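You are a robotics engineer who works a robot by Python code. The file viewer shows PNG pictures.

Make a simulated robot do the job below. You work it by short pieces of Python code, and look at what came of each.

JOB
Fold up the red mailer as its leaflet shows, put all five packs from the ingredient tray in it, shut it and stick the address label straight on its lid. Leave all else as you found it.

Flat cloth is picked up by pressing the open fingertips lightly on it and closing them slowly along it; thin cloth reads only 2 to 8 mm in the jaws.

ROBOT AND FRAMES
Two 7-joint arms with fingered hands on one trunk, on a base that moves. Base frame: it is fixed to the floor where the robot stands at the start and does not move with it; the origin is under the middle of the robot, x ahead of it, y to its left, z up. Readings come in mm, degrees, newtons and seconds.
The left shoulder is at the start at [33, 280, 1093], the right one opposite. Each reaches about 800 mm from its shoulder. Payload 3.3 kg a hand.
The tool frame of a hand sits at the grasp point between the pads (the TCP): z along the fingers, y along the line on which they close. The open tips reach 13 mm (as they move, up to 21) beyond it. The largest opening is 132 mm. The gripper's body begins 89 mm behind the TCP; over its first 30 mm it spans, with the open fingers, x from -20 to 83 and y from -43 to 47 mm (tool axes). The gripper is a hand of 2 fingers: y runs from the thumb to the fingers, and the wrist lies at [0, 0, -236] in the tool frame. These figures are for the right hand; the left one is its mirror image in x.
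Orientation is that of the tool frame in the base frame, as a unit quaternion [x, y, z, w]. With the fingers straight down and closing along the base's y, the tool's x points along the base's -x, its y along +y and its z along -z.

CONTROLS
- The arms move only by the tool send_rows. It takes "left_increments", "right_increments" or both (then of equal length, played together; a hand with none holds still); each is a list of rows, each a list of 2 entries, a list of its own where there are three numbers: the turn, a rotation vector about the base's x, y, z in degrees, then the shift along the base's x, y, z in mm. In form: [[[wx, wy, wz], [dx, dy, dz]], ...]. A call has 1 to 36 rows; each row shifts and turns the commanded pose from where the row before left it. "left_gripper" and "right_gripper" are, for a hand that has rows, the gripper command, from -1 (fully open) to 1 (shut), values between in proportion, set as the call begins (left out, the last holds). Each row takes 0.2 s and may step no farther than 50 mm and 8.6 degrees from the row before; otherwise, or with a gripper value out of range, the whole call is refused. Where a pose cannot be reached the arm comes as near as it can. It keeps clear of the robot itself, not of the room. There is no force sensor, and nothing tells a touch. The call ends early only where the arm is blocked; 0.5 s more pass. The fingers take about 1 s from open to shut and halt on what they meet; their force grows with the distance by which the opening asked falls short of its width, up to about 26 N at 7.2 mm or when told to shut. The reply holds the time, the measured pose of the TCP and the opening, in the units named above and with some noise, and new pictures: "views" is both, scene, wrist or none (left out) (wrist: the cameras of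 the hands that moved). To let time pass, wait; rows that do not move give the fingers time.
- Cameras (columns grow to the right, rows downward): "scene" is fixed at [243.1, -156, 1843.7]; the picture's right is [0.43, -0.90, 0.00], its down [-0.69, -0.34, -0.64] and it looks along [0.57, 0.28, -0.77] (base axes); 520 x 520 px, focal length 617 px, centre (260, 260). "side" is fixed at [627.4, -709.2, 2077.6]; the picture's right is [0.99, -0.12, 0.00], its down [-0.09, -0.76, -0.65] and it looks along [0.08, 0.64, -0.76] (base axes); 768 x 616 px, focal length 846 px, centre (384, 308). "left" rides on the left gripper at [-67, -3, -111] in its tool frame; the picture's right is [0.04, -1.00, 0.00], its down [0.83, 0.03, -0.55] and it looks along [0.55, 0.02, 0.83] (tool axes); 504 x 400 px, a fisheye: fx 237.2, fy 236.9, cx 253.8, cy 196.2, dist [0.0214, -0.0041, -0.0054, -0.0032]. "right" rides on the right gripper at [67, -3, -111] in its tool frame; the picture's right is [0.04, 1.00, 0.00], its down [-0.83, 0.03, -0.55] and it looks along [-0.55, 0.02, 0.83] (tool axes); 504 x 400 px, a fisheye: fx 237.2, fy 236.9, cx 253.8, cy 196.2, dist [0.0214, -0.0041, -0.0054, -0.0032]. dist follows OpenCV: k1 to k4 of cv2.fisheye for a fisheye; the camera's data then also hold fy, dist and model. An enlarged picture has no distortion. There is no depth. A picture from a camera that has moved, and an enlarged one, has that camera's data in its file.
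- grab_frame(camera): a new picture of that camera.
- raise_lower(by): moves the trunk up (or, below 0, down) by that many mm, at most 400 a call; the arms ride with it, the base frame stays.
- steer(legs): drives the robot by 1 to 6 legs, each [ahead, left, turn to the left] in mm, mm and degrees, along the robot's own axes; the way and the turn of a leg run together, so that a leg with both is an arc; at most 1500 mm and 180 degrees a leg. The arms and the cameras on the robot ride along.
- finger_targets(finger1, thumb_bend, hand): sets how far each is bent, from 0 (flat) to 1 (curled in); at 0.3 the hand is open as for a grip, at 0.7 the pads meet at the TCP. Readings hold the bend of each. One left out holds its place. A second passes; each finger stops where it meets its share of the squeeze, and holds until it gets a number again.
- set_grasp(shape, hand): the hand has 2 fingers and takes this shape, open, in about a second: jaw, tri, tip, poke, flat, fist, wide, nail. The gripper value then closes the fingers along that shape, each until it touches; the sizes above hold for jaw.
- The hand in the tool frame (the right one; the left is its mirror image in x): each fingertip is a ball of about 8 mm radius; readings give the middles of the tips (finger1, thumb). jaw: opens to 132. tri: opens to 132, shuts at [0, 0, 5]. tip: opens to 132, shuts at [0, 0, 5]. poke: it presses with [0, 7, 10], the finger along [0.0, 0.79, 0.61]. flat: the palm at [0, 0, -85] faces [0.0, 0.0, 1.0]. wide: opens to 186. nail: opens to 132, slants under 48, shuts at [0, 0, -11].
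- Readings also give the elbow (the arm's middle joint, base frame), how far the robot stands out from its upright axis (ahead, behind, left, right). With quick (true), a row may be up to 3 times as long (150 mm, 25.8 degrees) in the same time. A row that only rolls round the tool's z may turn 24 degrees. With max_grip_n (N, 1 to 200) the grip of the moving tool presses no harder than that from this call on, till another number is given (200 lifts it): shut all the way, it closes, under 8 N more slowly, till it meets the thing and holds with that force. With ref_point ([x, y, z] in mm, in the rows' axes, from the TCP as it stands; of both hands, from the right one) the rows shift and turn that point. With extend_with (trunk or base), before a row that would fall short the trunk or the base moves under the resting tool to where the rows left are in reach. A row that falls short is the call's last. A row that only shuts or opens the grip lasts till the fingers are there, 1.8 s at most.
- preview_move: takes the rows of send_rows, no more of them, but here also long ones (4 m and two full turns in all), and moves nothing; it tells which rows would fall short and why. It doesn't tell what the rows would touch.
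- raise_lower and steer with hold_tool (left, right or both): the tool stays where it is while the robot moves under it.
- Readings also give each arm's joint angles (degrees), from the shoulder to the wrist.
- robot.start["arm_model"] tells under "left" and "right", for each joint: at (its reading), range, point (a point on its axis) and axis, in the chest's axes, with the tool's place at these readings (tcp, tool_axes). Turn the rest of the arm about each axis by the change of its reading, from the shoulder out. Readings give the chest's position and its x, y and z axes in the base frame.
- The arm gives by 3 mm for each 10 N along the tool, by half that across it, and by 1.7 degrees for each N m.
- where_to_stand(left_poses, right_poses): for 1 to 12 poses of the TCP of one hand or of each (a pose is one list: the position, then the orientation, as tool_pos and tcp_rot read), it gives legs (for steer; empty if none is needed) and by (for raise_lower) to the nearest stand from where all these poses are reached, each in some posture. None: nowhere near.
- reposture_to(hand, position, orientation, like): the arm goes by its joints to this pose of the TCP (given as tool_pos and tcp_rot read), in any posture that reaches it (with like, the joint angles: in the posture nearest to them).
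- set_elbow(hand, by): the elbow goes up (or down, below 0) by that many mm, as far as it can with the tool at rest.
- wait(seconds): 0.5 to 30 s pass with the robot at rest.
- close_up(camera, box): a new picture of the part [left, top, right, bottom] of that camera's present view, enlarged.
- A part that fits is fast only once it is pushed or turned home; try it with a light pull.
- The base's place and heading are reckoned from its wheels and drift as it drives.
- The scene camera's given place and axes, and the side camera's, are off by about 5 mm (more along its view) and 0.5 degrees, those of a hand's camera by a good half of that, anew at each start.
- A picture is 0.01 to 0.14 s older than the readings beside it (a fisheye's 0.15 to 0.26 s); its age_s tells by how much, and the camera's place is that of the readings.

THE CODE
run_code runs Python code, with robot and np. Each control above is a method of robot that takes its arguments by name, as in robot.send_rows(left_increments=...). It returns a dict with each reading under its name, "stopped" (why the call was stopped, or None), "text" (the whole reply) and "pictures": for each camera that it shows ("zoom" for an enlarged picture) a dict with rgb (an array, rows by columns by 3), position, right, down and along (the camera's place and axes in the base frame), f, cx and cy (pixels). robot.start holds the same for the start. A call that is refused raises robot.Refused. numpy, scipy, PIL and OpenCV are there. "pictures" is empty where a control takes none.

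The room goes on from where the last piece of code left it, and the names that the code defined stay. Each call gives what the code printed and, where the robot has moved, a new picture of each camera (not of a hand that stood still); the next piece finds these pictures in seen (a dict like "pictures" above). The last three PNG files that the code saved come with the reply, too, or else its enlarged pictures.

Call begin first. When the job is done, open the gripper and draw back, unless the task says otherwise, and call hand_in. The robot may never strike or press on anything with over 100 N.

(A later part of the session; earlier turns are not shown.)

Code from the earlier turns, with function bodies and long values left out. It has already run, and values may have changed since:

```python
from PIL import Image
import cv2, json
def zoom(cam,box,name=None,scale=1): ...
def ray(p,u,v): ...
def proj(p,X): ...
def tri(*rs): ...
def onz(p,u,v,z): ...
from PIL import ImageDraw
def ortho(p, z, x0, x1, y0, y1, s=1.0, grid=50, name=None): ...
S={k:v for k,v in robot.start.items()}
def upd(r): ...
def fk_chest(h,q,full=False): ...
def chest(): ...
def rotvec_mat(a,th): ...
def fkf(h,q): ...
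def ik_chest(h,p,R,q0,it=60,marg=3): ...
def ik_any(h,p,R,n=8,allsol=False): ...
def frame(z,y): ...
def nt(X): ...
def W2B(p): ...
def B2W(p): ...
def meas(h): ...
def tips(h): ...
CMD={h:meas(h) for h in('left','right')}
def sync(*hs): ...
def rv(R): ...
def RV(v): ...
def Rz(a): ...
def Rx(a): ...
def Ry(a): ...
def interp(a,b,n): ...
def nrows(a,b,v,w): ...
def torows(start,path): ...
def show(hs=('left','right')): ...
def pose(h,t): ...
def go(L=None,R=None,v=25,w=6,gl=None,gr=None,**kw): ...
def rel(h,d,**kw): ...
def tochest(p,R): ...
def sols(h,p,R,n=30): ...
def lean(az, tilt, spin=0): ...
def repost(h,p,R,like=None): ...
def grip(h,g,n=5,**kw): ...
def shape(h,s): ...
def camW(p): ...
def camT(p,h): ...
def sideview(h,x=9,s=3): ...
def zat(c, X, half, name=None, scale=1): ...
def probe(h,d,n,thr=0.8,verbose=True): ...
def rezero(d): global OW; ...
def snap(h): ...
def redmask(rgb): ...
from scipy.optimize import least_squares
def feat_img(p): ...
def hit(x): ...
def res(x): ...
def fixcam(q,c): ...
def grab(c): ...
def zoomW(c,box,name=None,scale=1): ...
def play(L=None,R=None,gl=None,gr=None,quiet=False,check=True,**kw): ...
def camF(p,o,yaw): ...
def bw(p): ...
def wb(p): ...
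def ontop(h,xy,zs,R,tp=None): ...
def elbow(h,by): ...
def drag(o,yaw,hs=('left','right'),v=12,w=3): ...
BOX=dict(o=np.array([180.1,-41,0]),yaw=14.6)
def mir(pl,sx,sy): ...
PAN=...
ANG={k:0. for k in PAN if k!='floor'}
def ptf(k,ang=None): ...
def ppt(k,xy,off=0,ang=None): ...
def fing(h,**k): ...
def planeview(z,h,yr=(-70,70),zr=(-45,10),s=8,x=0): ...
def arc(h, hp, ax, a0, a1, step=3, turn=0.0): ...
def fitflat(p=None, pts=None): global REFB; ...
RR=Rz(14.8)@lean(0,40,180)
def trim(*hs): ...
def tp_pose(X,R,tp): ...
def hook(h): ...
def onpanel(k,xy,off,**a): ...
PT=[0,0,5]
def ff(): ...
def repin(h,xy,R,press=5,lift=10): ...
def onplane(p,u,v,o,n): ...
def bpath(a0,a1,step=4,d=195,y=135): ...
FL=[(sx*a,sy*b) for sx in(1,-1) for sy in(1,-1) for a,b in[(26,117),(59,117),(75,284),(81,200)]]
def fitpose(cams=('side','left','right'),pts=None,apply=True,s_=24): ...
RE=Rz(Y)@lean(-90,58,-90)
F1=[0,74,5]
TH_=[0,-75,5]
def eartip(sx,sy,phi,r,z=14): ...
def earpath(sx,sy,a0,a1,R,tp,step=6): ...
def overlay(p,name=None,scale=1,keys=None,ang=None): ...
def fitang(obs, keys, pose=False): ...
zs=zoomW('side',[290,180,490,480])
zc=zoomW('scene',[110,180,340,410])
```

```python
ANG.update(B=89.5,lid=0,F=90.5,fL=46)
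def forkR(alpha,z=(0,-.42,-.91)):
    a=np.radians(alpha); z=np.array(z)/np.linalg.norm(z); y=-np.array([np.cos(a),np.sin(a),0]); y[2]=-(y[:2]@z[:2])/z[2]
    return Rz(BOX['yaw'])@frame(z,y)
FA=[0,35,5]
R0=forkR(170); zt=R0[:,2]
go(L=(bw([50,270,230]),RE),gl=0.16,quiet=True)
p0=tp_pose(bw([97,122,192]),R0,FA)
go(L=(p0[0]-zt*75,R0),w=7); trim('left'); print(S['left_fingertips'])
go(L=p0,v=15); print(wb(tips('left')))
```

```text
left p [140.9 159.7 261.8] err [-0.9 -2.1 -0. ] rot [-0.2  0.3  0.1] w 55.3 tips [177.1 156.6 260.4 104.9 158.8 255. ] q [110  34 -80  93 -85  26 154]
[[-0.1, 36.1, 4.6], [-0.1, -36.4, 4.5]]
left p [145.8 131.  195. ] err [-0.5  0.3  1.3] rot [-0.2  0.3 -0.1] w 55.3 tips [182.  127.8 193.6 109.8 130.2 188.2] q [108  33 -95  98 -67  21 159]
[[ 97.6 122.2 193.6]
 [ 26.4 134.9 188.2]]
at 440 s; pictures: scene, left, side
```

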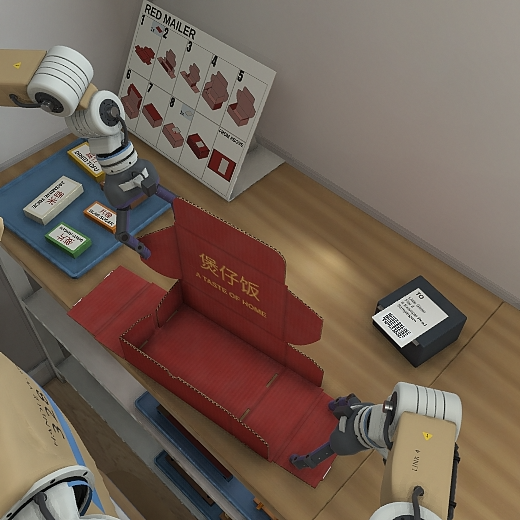

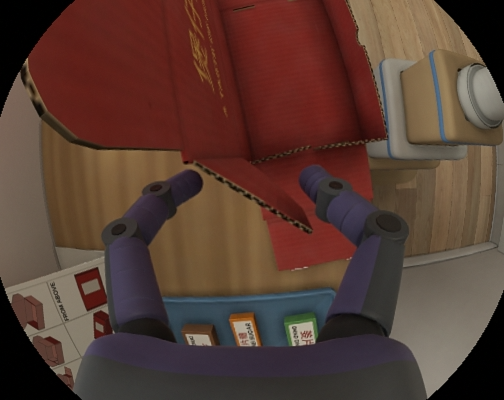

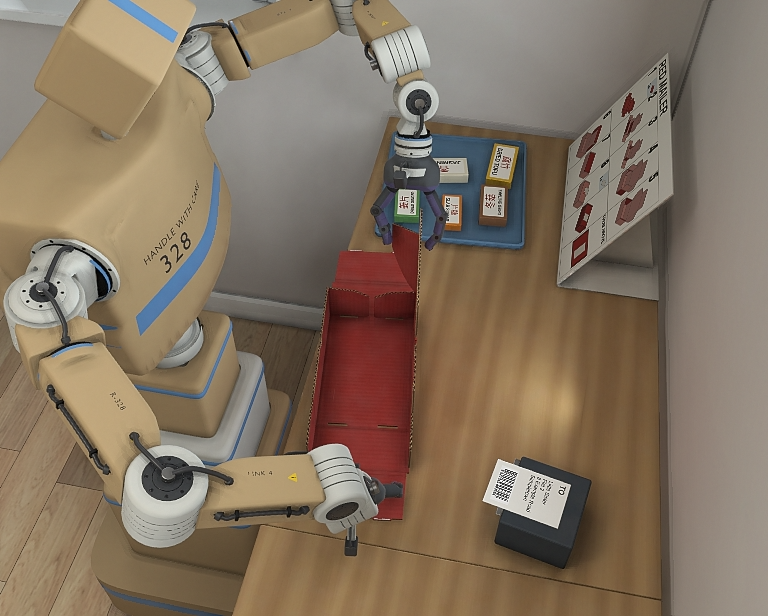

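```python
def forkpath(a0,a1,A=(90,102,190)): return [tp_pose(bw(A),forkR(a),FA) for a in np.linspace(a0,a1,int(abs(a1-a0)/6)+2)]
go(L=tp_pose(bw([90,102,190]),forkR(160),FA),v=6,w=4)
play(L=forkpath(160,84)); print(wb(tips('left'))); upd(robot.wait(seconds=1))
ANG['fL']=-24; overlay(grab('left'),'a.png',2)
play(L=forkpath(84,140)); 
ANG['fL']=10; overlay(zoomW('side',[290,180,490,480]),'b.png',1.3)
```

```text
left p [143.7 117.5 189.9] err [0.5 1.6 0.8] rot [ 0.1 -0.  -0.2] w 55.3 tips [178.8 108.  191.4 108.8 123.  180.2] q [108  31 -95  99 -66  20 151]
left p [177.8 141.5 181.6] err [1.9 0.9 1.7] rot [0.1 0.4 0.1] w 55.4 tips [179.  107.3 191.2 176.5 173.1 162.7] q [ 113   29 -109   90  -57   28   72]
[[ 91.7 102.4 191.2]
 [ 98.6 167.8 162.7]]
left p [149.5 127.7 185.4] err [1.  1.2 0.8] rot [-0.1  0.3  0.2] w 55.3 tips [179.1 108.1 190.2 119.9 143.1 170.1] q [109  32 -98  98 -64  21 128]
at 448 s; pictures: scene, left, side, a.png, b.png
```

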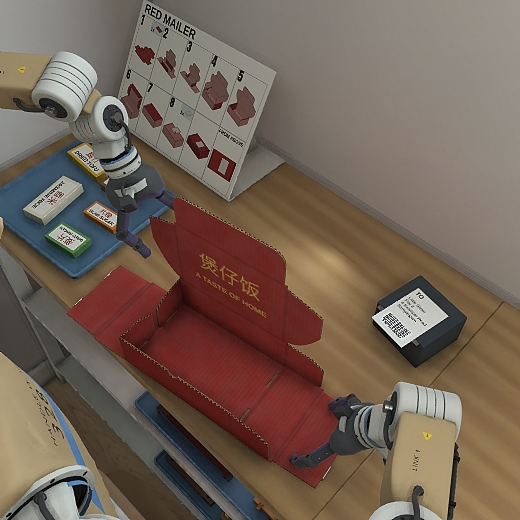

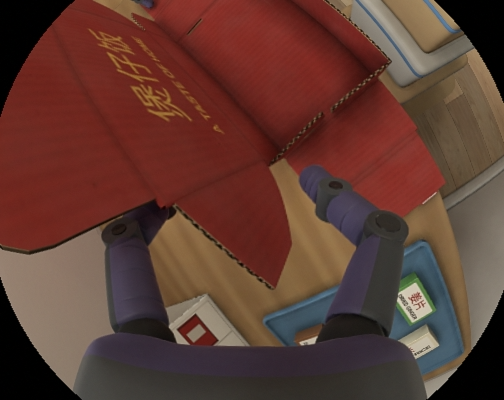

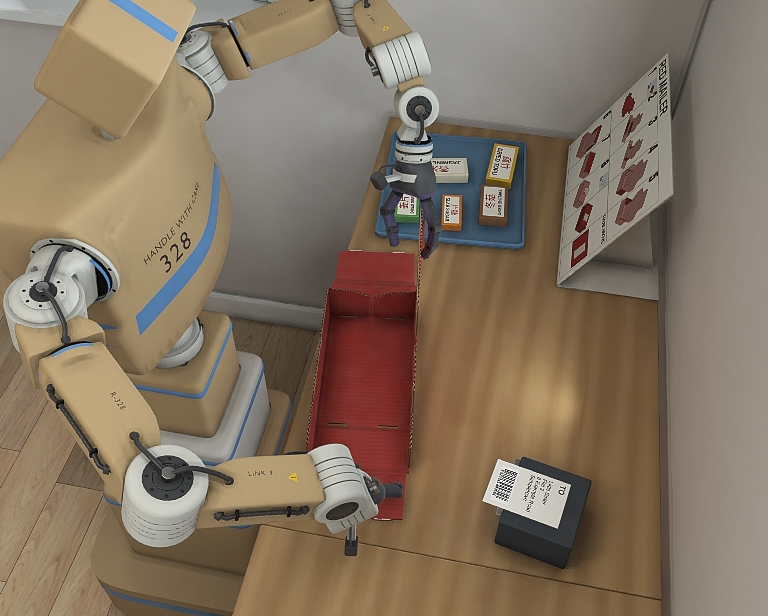

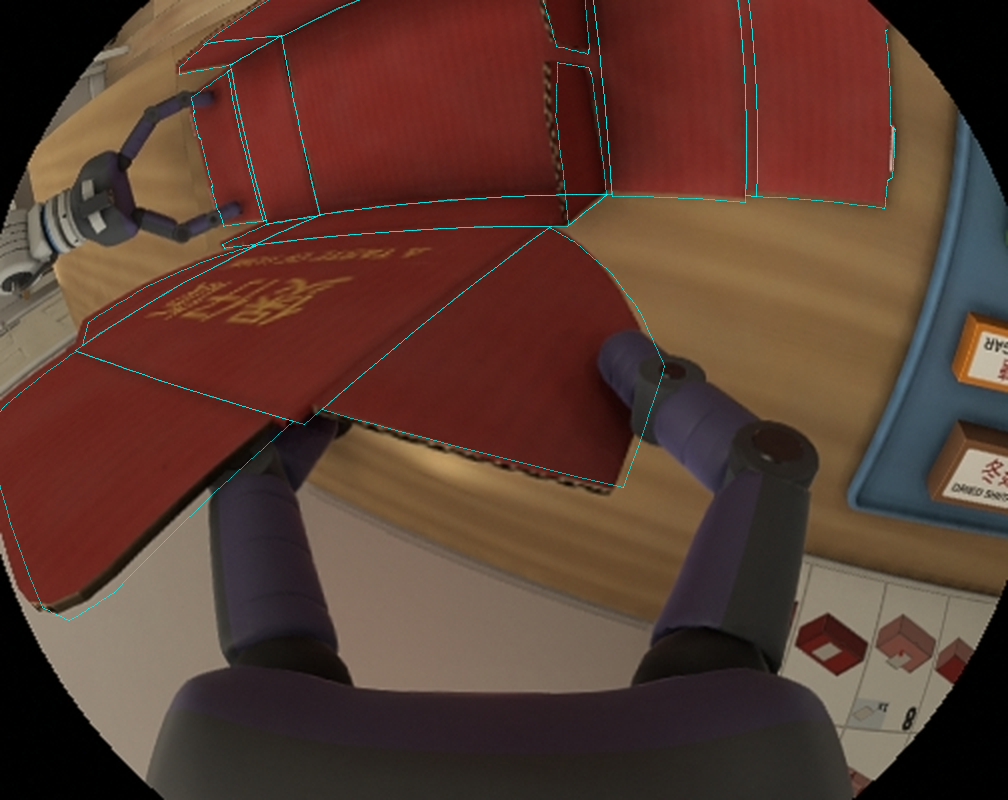

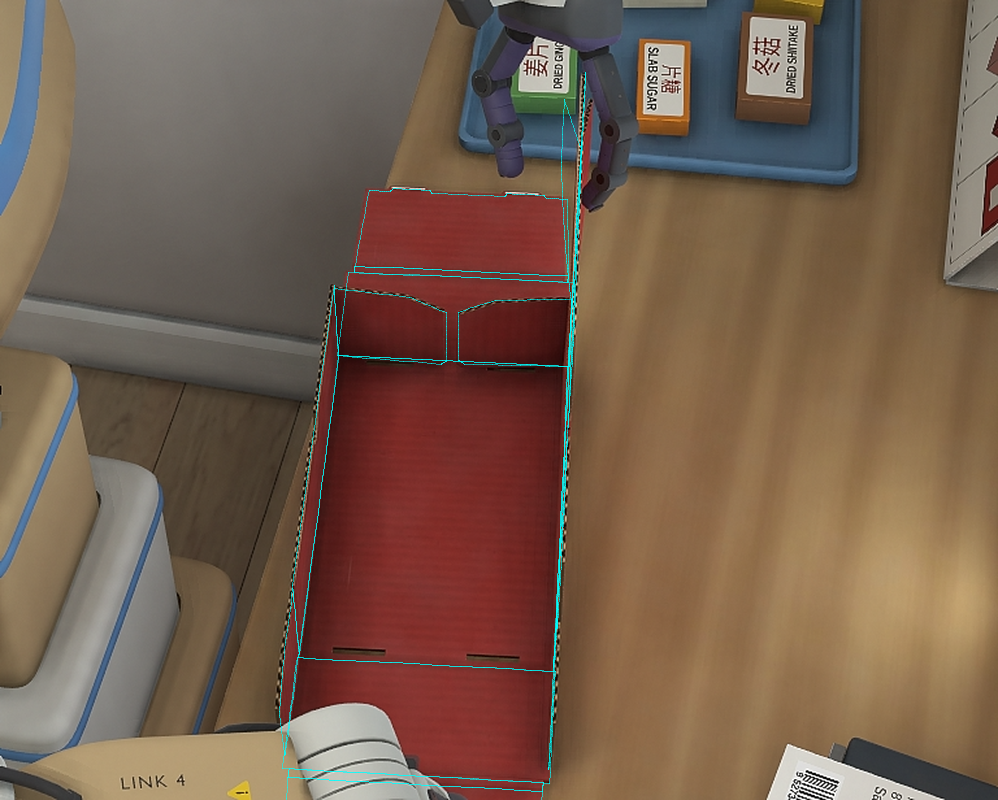

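```python
ANG['fL']=-3
go(L=tp_pose(bw([97,122,192]),forkR(165),FA),v=8,quiet=True)
go(L=CMD['left'][0]-CMD['left'][1][:,2]*70,quiet=True)
Y=BOX['yaw']
RHl=Rz(Y)@lean(-80,30,-80)
go(L=tp_pose(bw([-5,120,200]),RHl,PT),gl=1,quiet=True); elbow('left',-50)
go(L=tp_pose(bw([-5,45,110]),RHl,PT),quiet=True)
go(L=ontop('left',bw([-5,45,0]),12,RHl)); trim('left')
go(L=ontop('left',bw([-5,45,0]),0.3,RHl),v=3)
go(R=CMD['right'][0]+[0,0,35],quiet=True)
RR=Rz(Y)@lean(25,38,180)
go(R=tp_pose(bw([60,-250,50]),RR,PT),gr=1,w=8); grip('right',1,n=3,quiet=True)
go(R=ontop('right',bw([88,-250,0]),12,RR)); trim('right')
```

```text
left hand would fall short: row 3, 4, 5 (row 3: joint 5, 7 at its end (1 is at the shoulder); short by 8.0 mm and 2.0 degrees; another posture of the arm reaches the last pose; with extend_with the robot looks for a place from which the rows are in reach)
left fingertips at the last pose, as now bent (base frame): [[763.0, 300.0, 1064.0], [692.0, 300.0, 1064.0]]
Traceback (most recent call last):
  File "code79", line 7, in <module>
    go(L=tp_pose(bw([-5,120,200]),RHl,PT),gl=1,quiet=True); elbow('left',-50)
    ~~^^^^^^^^^^^^^^^^^^^^^^^^^^^^^^^^^^^^^^^^^^^^^^^^^^^^
  File "code13", line 50, in go
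    return play(interp(CMD['left'],T['left'],n) if 'left' in T else None,interp(CMD['right'],T['right'],n) if 'right' in T else None,gl,gr,**kw)
  File "code23", line 22, in play
    if 'every row is in reach' not in pv: print(pv); raise RuntimeError('out of reach (not moved)')
                                                     ^^^^^^^^^^^^^^^^^^^^^^^^^^^^^^^^^^^^^^^^^^^^^^
RuntimeError: out of reach (not moved)
at 450 s; pictures: scene, left, side
```

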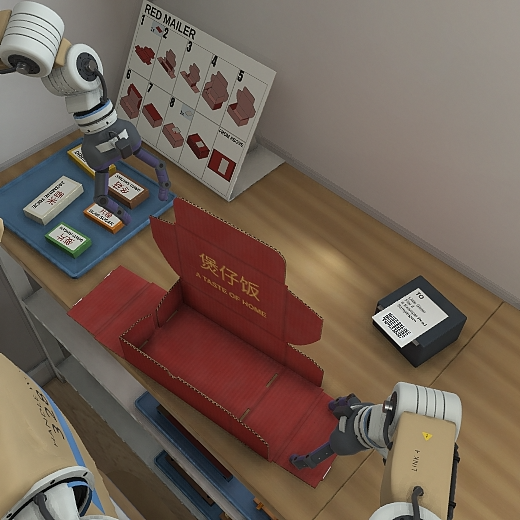

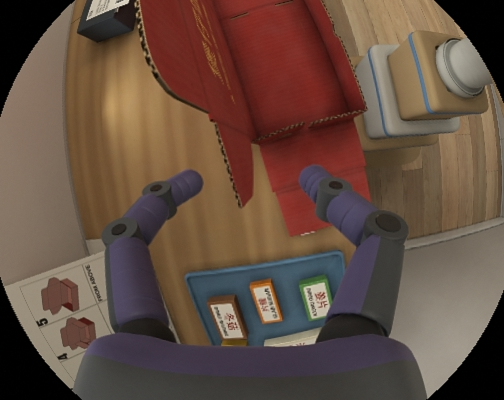

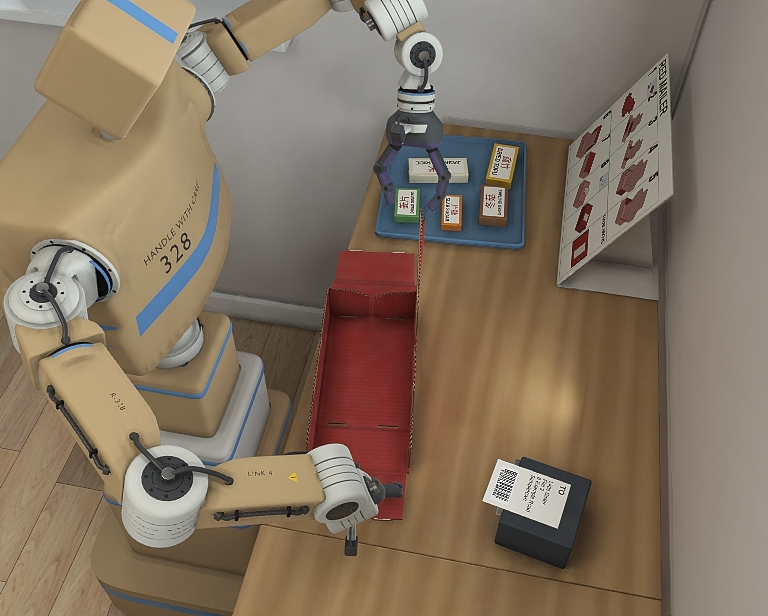

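```python
def psols(h,pose_,n=25,k=3):
    s=sols(h,*pose_,n); print([(round(a),b.round().astype(int).tolist(),c.round().astype(int).tolist()) for a,b,c in s[:k]]); return s
for sp in (-80,-60,-45,90):
    for z in (14,150):
        print(sp,z,end=' '); psols('left',tp_pose(bw([-5,25,z]),Rz(Y)@lean(-85,28,sp),PT),k=2)
show()
```

```text
-80 14 [(7, [107, 5, -140, 104, -13, -3, -157], [30, 290, 438]), (6, [108, 4, -141, 104, -12, -3, -157], [29, 285, 441])]
-80 150 [(21, [124, 13, -126, 112, -26, 10, -149], [-6, 324, 525]), (11, [100, 20, -91, 108, -62, 3, -161], [23, 357, 423])]
-60 14 [(16, [102, 10, -131, 103, -22, -4, -142], [32, 310, 417]), (15, [80, 19, -97, 100, -53, -12, -157], [22, 353, 322])]
-60 150 [(33, [116, 17, -114, 111, -39, 8, -134], [7, 344, 490]), (15, [128, 10, -132, 112, -19, 11, -127], [-14, 311, 539])]
-45 14 [(34, [87, 18, -108, 101, -44, -9, -138], [28, 346, 353]), (31, [82, 19, -100, 101, -50, -11, -141], [24, 351, 331])]
-45 150 [(34, [109, 19, -104, 110, -50, 6, -122], [15, 353, 461]), (34, [109, 19, -104, 110, -49, 6, -122], [15, 353, 461])]
90 14 [(23, [98, 13, -124, 103, -30, -5, 4], [32, 326, 397]), (14, [103, 8, -133, 103, -20, -4, 9], [32, 306, 423])]
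90 150 [(34, [114, 18, -110, 110, -43, 7, 15], [10, 348, 480]), (14, [128, 9, -133, 112, -18, 11, 23], [-14, 310, 540])]
left p [144.7 161.3 259.2] err [ 2.2 -1.4  3.3] rot [-0.1  0.  -0.3] w 55.0 tips [180.  155.3 258.2 109.2 162.9 249.8] q [118  36 -94  95 -73  31 150]
right p [ 138.3 -241.7   14.3] err [2.7 0.4 7.9] rot [ 0.5  0.  -0.1] w 97.4 tips [  79.7 -247.3   10.9  195.3 -231.6   11.3] q [ 80  46 -96  78 -60  25 -62]
at 450 s; pictures: none, as the robot has not moved
```

```python
def handpts(h,t1=5.5,t2=5.5):
    out=[]
    for s,t,nm in((1,t1,'f1'),(-1,t2,'th')):
        dip=(np.interp(t,[5.5,36,75],[20,50,74]),np.interp(t,[5.5,75],[-8,-13]));pip=(np.interp(t,[5.5,36,75],[40,57,62]),np.interp(t,[5.5,36,75],[-38,-43,-45]))
        ch=np.array([(0,s*t,5),(0,s*dip[0],dip[1]),(0,s*pip[0],pip[1]),(0,s*30,-90)],float)
        out.append((ch[0],8,nm+'tip'))
        for i in range(3):
            for f in np.linspace(0,1,5)[1:]: out.append((ch[i]+(ch[i+1]-ch[i])*f,9,nm+str(i)))
    for y in(-22,0,26):
        for z in(-108,-125): out.append((np.array([0,y,z],float),21,'palm'))
    for z,r in((-150,33),(-175,38),(-200,40),(-236,52)): out.append((np.array([0,0,z],float),r,'wrist'))
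    sx=1 if h=='right' else -1
    out+= [(np.array([sx*70,-3,-113.]),17,'cam'),(np.array([sx*45,-3,-130.]),10,'cam')]
    return out
def clear(h,pose_,t=5.5,keys=None,ang=None,n=4,t2=None):
    hp=handpts(h,t,t if t2 is None else t2); P_=np.array([pose_[0]+pose_[1]@a for a,_,_ in hp]); rr=np.array([r for _,r,_ in hp]); best={}
    for k in keys or PAN:
        R,tt=ptf(k,ang); L=(P_-tt)@R; poly=np.array(PAN[k][3],np.float32)
        for i,l in enumerate(L):
            d=np.hypot(max(0,-cv2.pointPolygonTest(poly,(float(l[0]),float(l[1])),True)),l[2])-rr[i]-1
            if k not in best or d<best[k][0]: best[k]=(round(d,1),k,hp[i][2])
    return [(float(a),b,c) for a,b,c in sorted(best.values())[:n]]
RHl=Rz(Y)@lean(-82,27,-55)
print(clear('left',ontop('left',bw([-5,15,0]),2,RHl,tp=[[0,5.5,5],[0,-5.5,5]])))
go(L=tp_pose(bw([-5,150,215]),Rz(Y)@lean(-82,27,-100),PT),gl=1,quiet=True)
repost('left',*tp_pose(bw([-15,130,200]),RHl,PT),like=[112,25,-108,110,-45,8,-130])
```

```text
[(0.1, 'floor', 'f1tip'), (24.2, 'F', 'th1'), (37.5, 'eBL', 'palm'), (40.8, 'eFL', 'palm')]
left hand would fall short: row 4 (row 4: joint 5, 7 at its end (1 is at the shoulder); short by 4.0 mm and 0.0 degrees; the last pose is in reach with the trunk moved by -50.0 mm; with extend_with the robot looks for a place from which the rows are in reach)
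left fingertips at the last pose, as now bent (base frame): [[766.0, 319.0, 1083.0], [700.0, 341.0, 1073.0]]
Traceback (most recent call last):
  File "code81", line 26, in <module>
    go(L=tp_pose(bw([-5,150,215]),Rz(Y)@lean(-82,27,-100),PT),gl=1,quiet=True)
    ~~^^^^^^^^^^^^^^^^^^^^^^^^^^^^^^^^^^^^^^^^^^^^^^^^^^^^^^^^^^^^^^^^^^^^^^^^
  File "code13", line 50, in go
    return play(interp(CMD['left'],T['left'],n) if 'left' in T else None,interp(CMD['right'],T['right'],n) if 'right' in T else None,gl,gr,**kw)
  File "code23", line 22, in play
    if 'every row is in reach' not in pv: print(pv); raise RuntimeError('out of reach (not moved)')
                                                     ^^^^^^^^^^^^^^^^^^^^^^^^^^^^^^^^^^^^^^^^^^^^^^
RuntimeError: out of reach (not moved)
at 450 s; pictures: scene, side
```

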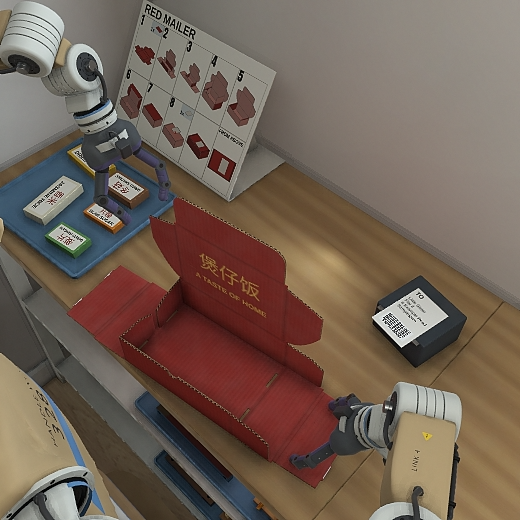

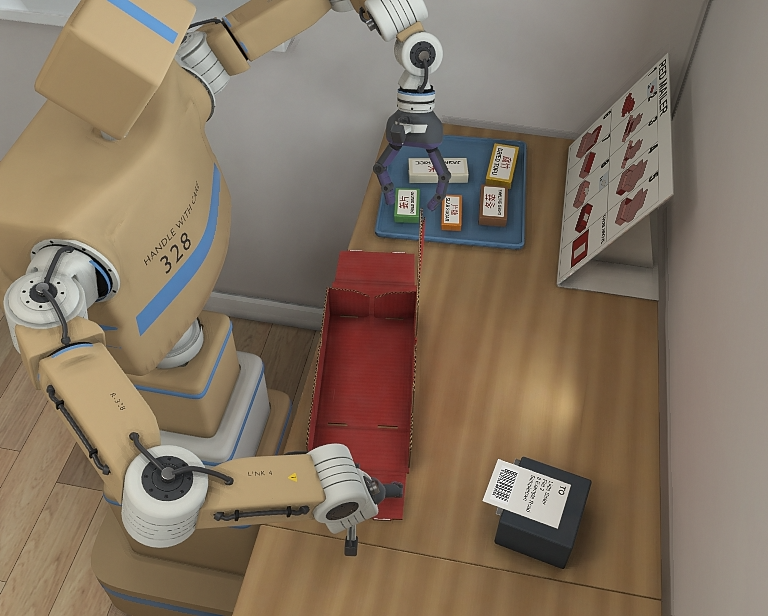

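```python
go(L=CMD['left'][0]+Rz(Y)@[-20,90,-20],gl=1,quiet=True)
repost('left',*tp_pose(bw([-20,240,220]),RHl,PT),like=[112,40,-108,110,-45,15,-130])
go(L=tp_pose(bw([-15,60,130]),RHl,PT),quiet=True)
go(L=tp_pose(bw([-5,15,80]),RHl,PT),quiet=True)
go(L=ontop('left',bw([-5,15,0]),12,RHl)); trim('left')
go(L=ontop('left',bw([-5,15,0]),0.3,RHl),v=3)
go(R=CMD['right'][0]+[0,0,35],quiet=True)
RR=Rz(Y)@lean(25,38,180)
print(clear('right',tp_pose(bw([88,-255,10]),RR,PT)))
go(R=tp_pose(bw([60,-265,50]),RR,PT),gr=1,w=8); grip('right',1,n=3,quiet=True)
go(R=ontop('right',bw([88,-262,0]),12,RR)); trim('right')
```

```text
left p [ 48.4 229.4 224.2] err [ 0.2 -0.5 -0.3] rot [-0.1  0.1  0.2] w 0.0 tips [ 53.5 230.7 219.2  45.6 225.6 221.4] q [ 128   62 -106  131  -63   25 -148]
left p [89.3  8.6 23.7] err [-1.3  2.8 -1.5] rot [0.  0.1 0.1] w 0.0 tips [94.4  9.9 18.7 86.7  4.5 21.7] q [  93   14 -113  104  -41  -10 -141]
left p [92.3  4.4 15.7] err [ 1.6 -1.4  2.2] rot [-0.1  0.1  0.2] w 0.0 tips [96.3  6.1 10.6 89.7 -0.2 12.9] q [  92   12 -114  102  -40  -10 -142]
[(5.2, 'iR', 'f10'), (26.5, 'eBR', 'th1'), (29.6, 'pR', 'th0'), (34.4, 'sR', 'th0')]
right p [ 197.9 -261.3   54.1] err [0.7 1.2 0.2] rot [ 0.1  0.2 -0.2] w 44.9 tips [ 203.4 -272.4   46.2  190.5 -213.3   62.8] q [  86   59 -106  111  -34  -18 -147]
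right p [ 224.1 -249.9   25.5] err [0.7 1.6 0.6] rot [ 0.2 -0.1 -0. ] w 8.8 tips [ 227.8 -252.2   20.8  222.  -227.    27.3] q [  81   53 -106  102  -29  -17 -150]
at 469 s; pictures: scene, right, left, side
```

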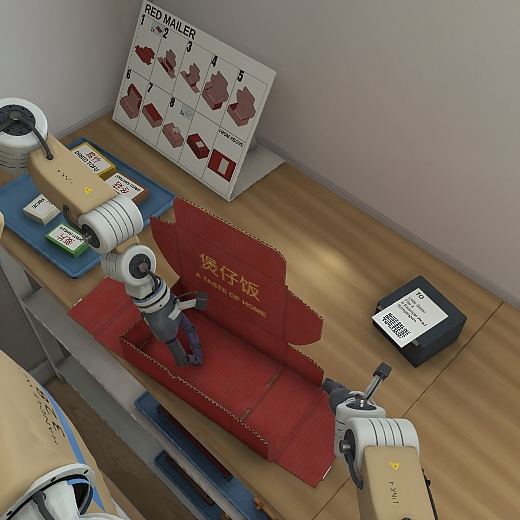

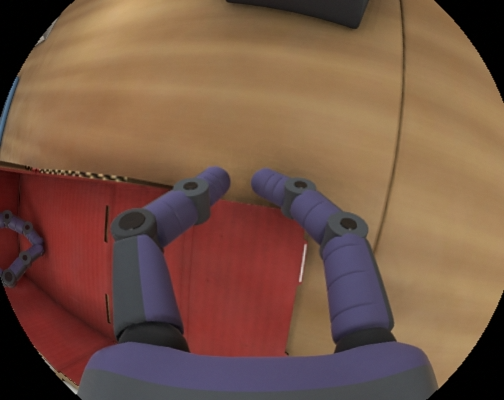

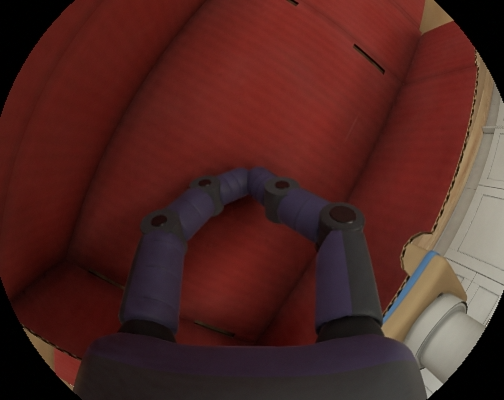

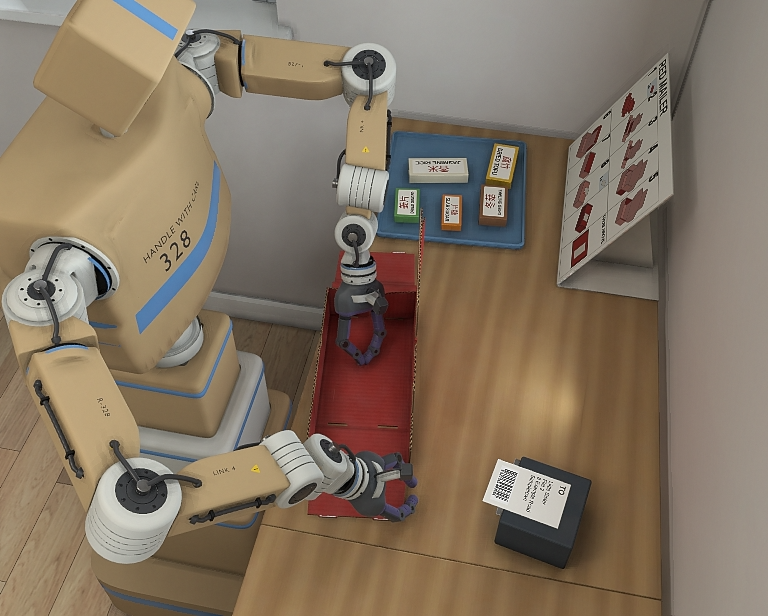

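```python
grip('right',1,n=6)
fitpose()
go(R=ontop('right',bw([86,-258,0]),-2,RR),v=4)
piv=tips('left')[0].copy();piv[2]=0
def swing(h,piv,ang,step=1.0):
    n=int(abs(ang)/step); p,R=CMD[h]
    return [(piv+Rz(ang*k/n)@(p-piv),Rz(ang*k/n)@R) for k in range(1,n+1)]
play(R=swing('right',piv,-14.5))
BOX['o']=piv+Rz(-13.5)@(BOX['o']-piv);BOX['yaw']-=13.5
go(R=CMD['right'][0]+[4,0,45],quiet=True)
fitpose()
```

```text
right p [ 223.8 -249.9   25.7] err [-0.3  0.   0.2] rot [ 0.2 -0.2 -0.2] w 0.1 tips [ 227.5 -252.2   21.1  224.  -243.    24.4] q [  81   53 -106  102  -29  -17 -150]
fit 18 med res 0.69 delta [-0.5  0.3  0.2] [102.3  -6.8   0. ] 8.3
right p [ 222.9 -247.7   11.8] err [ 1.9 -0.4  0.9] rot [ 0.2 -0.3 -0.3] w 0.1 tips [ 226.7 -250.     7.2  224.2 -241.4   10.8] q [  79   52 -106  100  -27  -18 -151]
right p [ 155.5 -271.3   12.2] err [ 1.4 -0.7  1.3] rot [ 0.1 -0.7  0. ] w 0.1 tips [ 158.8 -273.5    7.5  158.3 -265.5   11.2] q [  75   61 -107  120  -26  -40 -139]
fit 12 med res 2.17 delta [-4.7  0.9  0. ] [95.  -6.7  0. ] -5.2
at 475 s; pictures: scene, right, side, 674_zoom.png, 685_zoom.png
```

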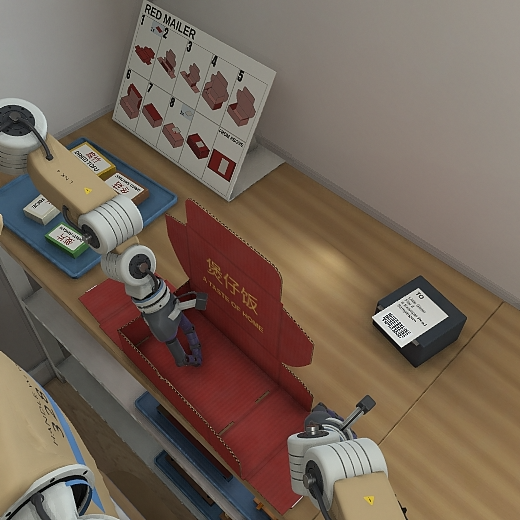

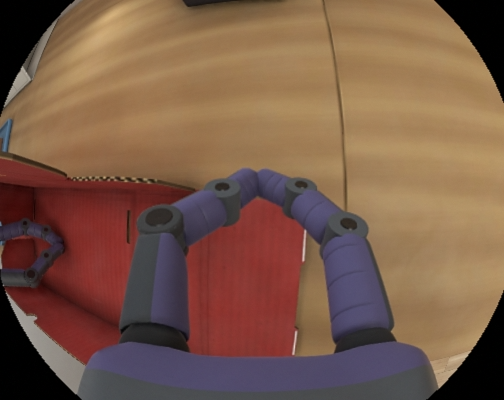

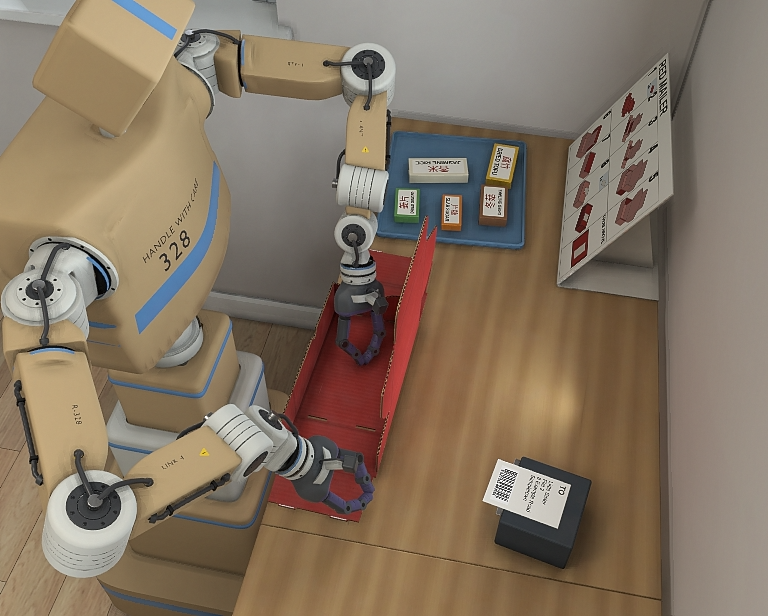

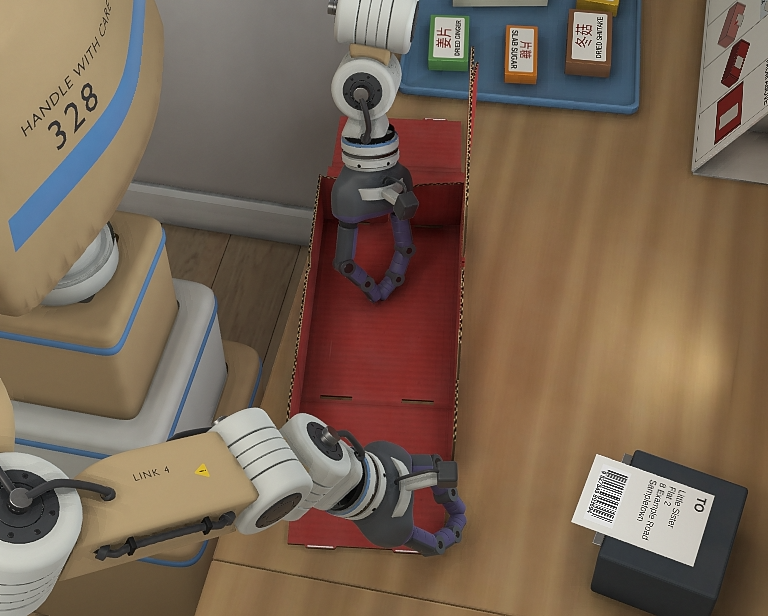

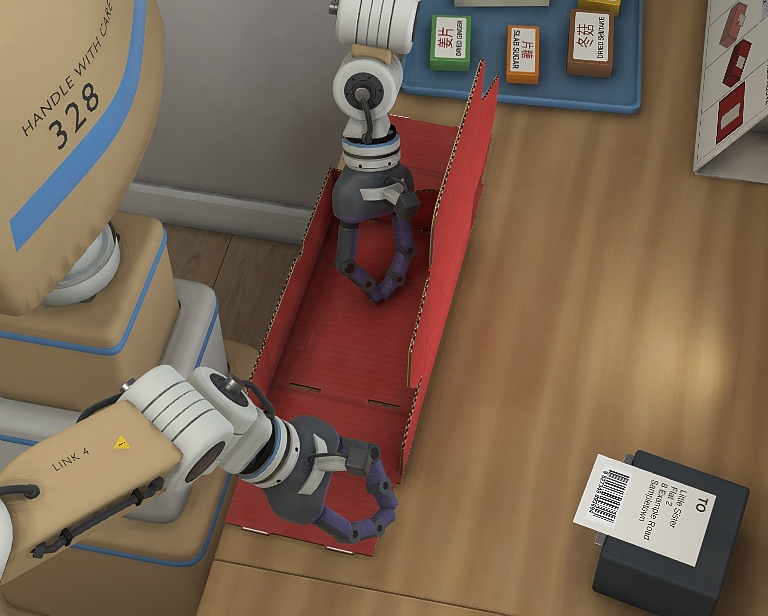

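```python
Y=BOX['yaw']
go(L=CMD['left'][0]+[0,0,12],quiet=True)
RHl=Rz(Y)@lean(-80,27,-52)
go(L=ontop('left',bw([0,5,0]),10,RHl),quiet=True); trim('left')
go(L=ontop('left',bw([0,5,0]),-3.5,RHl),v=3)
print(clear('left',CMD['left']))
RE=Rz(Y)@lean(84,58,264)
go(R=CMD['right'][0]+[0,-40,60],quiet=True)
psols('right',tp_pose(bw([0,-300,130]),RE,PT))
repost('right',*tp_pose(bw([0,-300,130]),RE,PT),like=[35,70,-40,105,-50,30,130])
grip('right',-1,n=8,quiet=True)
go(R=tp_pose(bw([0,-255,70]),RE,PT))
fitpose(); overlay(grab('right'),'a.png',2)
```

```text
left p [90.6 -2.6 16.1] err [ 0.2 -0.6  6.2] rot [-0.  -0.3  0.4] w 0.0 tips [94.8 -2.5 11.8 87.2 -6.8 13.3] q [  91   11 -115   97  -38   -2 -154]
[(-5.8, 'floor', 'f1tip'), (29.7, 'F', 'th1'), (37.5, 'lid', 'cam'), (40.6, 'eBL', 'palm')]
[(37, [90, 84, -107, 105, -37, 43, 135], [-197, -568, 372]), (32, [32, 81, -39, 103, -52, 40, 129], [-201, -566, 339]), (31, [30, 80, -35, 103, -53, 40, 129], [-201, -565, 335])]
right p [  66.9 -310.8  132.6] err [-0.2 -1.1 -0. ] rot [0.3 0.2 0.1] w 0.1 tips [  72.  -307.4  129.6   62.3 -306.4  131.3] q [ 32  81 -39 103 -51  40 129]
right p [  69.1 -265.8   75.7] err [-2.1 -1.   3.1] rot [0.2 0.1 0.2] w 130.6 tips [ 143.2 -275.1   72.9   -3.4 -249.    73.8] q [ 28  73 -42 103 -47  31 127]
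fit 14 med res 2.1 delta [ 0.8 -3.8 -0.1] [ 95.5 -10.6   0. ] -5.2
at 487 s; pictures: scene, right, left, side, a.png
```

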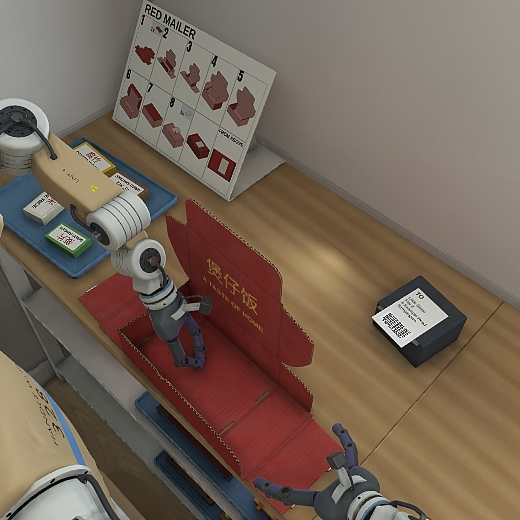

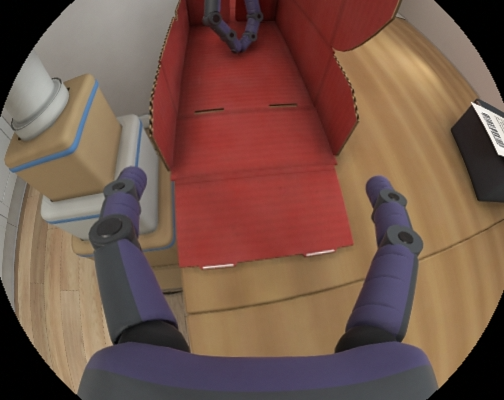

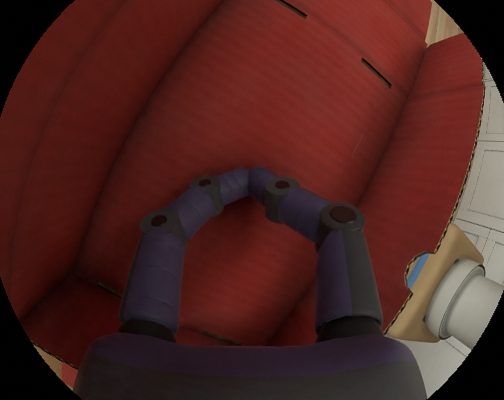

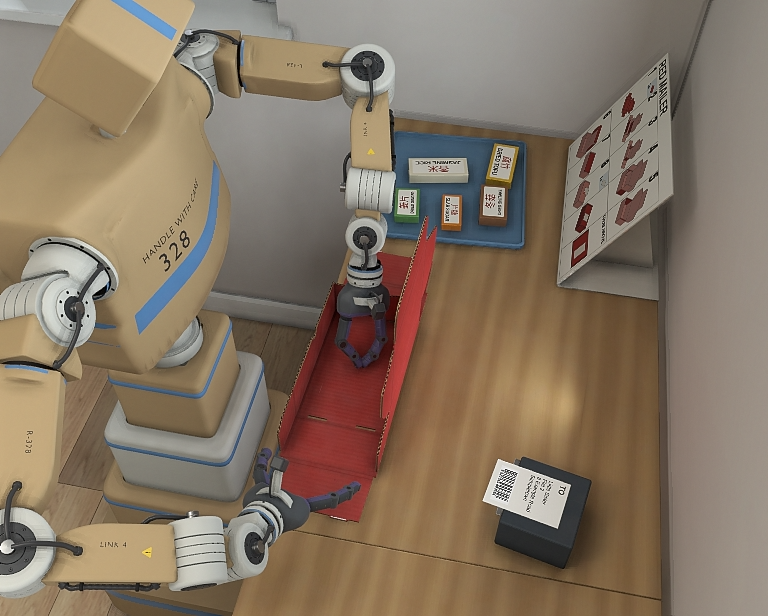

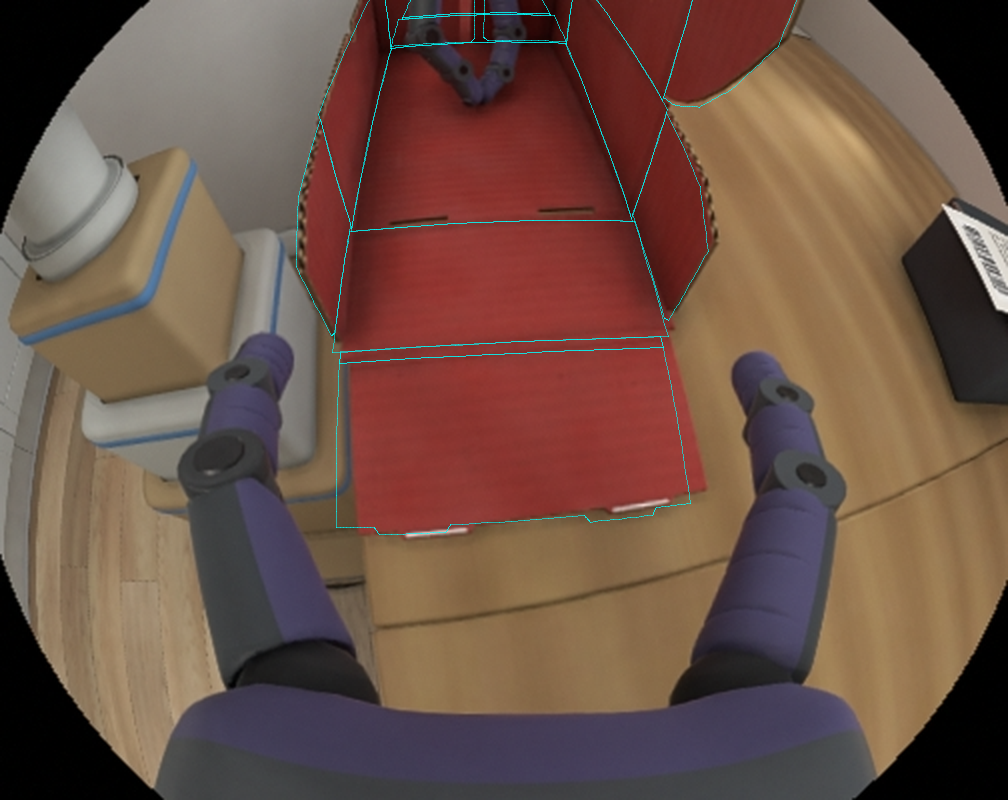

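```python
def rigid(A,B):
    best=None
    for i in range(len(A)):
        for j in range(i):
            a=A[i]-A[j];b=B[i]-B[j]
            if np.linalg.norm(a)<60: continue
            th=np.degrees(np.arctan2(a[0]*b[1]-a[1]*b[0],a@b)); R=Rz(th)[:2,:2]; t=(B[i]+B[j]-R@(A[i]+A[j]))/2
            c=np.minimum(np.linalg.norm(A@R.T+t-B,axis=1),3).sum()
            if best is None or c<best[0]: best=(c,[*t,th])
    f_=lambda x:(A@Rz(x[2])[:2,:2].T+x[:2]-B).ravel()
    s=least_squares(f_,best[1] if best else [0,0,0.],loss='soft_l1',f_scale=0.7,x_scale=[1,1,.3]); return s.x,f_(s.x)
def fitpose(cams=('side','left','right'),pts=None,apply=True,s_=24):
    def fi(q):
        im=np.array(ortho(q,2,-200,420,-320,320,2,grid=0)).astype(np.float32)
        return cv2.GaussianBlur((im[...,1]-im[...,0])/(im[...,0]+im[...,1]+1),(0,0),1.5)
    A=[];B=[]
    for c in cams:
        p=zat('side',bw([0,0,0]),190) if c=='side' else grab(c)
        f=fi(camF(p,BOX['o'],BOX['yaw']));k=0
        for x,y in pts or FL:
            X=bw([x,y,2]); d=X-p['position']
            if c!='side' and (np.linalg.norm(d)>330 or -d[2]/np.linalg.norm(d)<0.45): continue
            u=int((320-y)*2);v=int((420-x)*2);r_=18
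            w=f[v-r_-s_:v+r_+s_+1,u-r_-s_:u+r_+s_+1]
            _,mx,_,(a,b)=cv2.minMaxLoc(cv2.matchTemplate(w,REFB[v-r_:v+r_+1,u-r_:u+r_+1],cv2.TM_CCOEFF_NORMED))
            if mx>0.8 and 0<min(a,b) and max(a,b)<2*s_: A.append((x,y));B.append((x-(b-s_)/2,y-(a-s_)/2));k+=1
    A=np.array(A,float);B=np.array(B,float)
    if len(A)<3: print('too few',len(A)); return
    x,r=rigid(A,B)
    if apply: BOX['o']=bw([x[0],x[1],0]);BOX['yaw']+=x[2]
    print('fit',len(A),'med res',np.median(abs(r)).round(2),'delta',x,BOX['o'],round(BOX['yaw'],1))
fitpose(); fitpose(); overlay(grab('right'),'a.png',2)
```

```text
fit 14 med res 0.94 delta [-6.2  0.6  2.9] [89.4 -9.4  0. ] -2.4
fit 15 med res 0.94 delta [-0.9  0.1  0.4] [88.5 -9.3  0. ] -2.0
at 487 s; pictures: a.png
```

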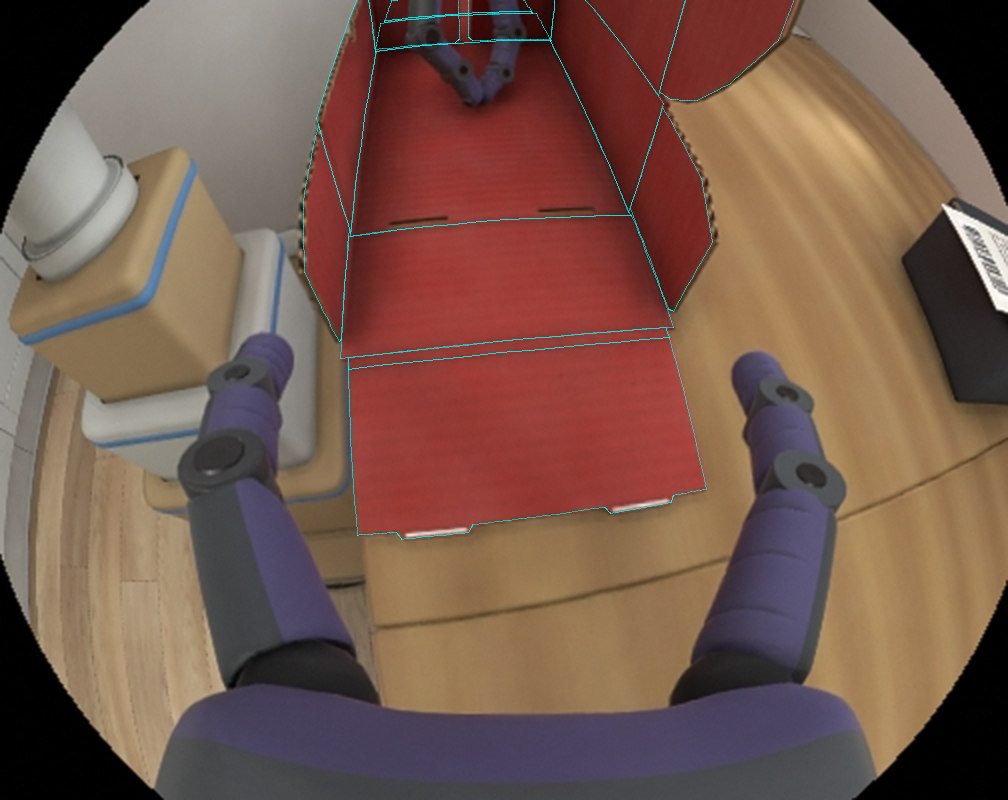

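```python
for c in ('side','left','right'): fitpose((c,),apply=False)
overlay(zoomW('side',[250,220,470,540]),'a.png',1.5)
overlay(zoomW('scene',[60,180,400,520]),'b.png',2)
print(S['robot x, y, heading'],S['chest position'])
```

```text
fit 5 med res 0.15 delta [-0.   0.9 -0.3] [88.5 -9.3  0. ] -2.0
fit 3 med res 0.74 delta [ 0.6 -5.9  0.4] [88.5 -9.3  0. ] -2.0
fit 7 med res 0.67 delta [ 0.6 -1.5 -0.1] [88.5 -9.3  0. ] -2.0
[354.1, 310.9, -17.8] [358.2, 301.7, 1246.0]
at 487 s; pictures: a.png, b.png
```

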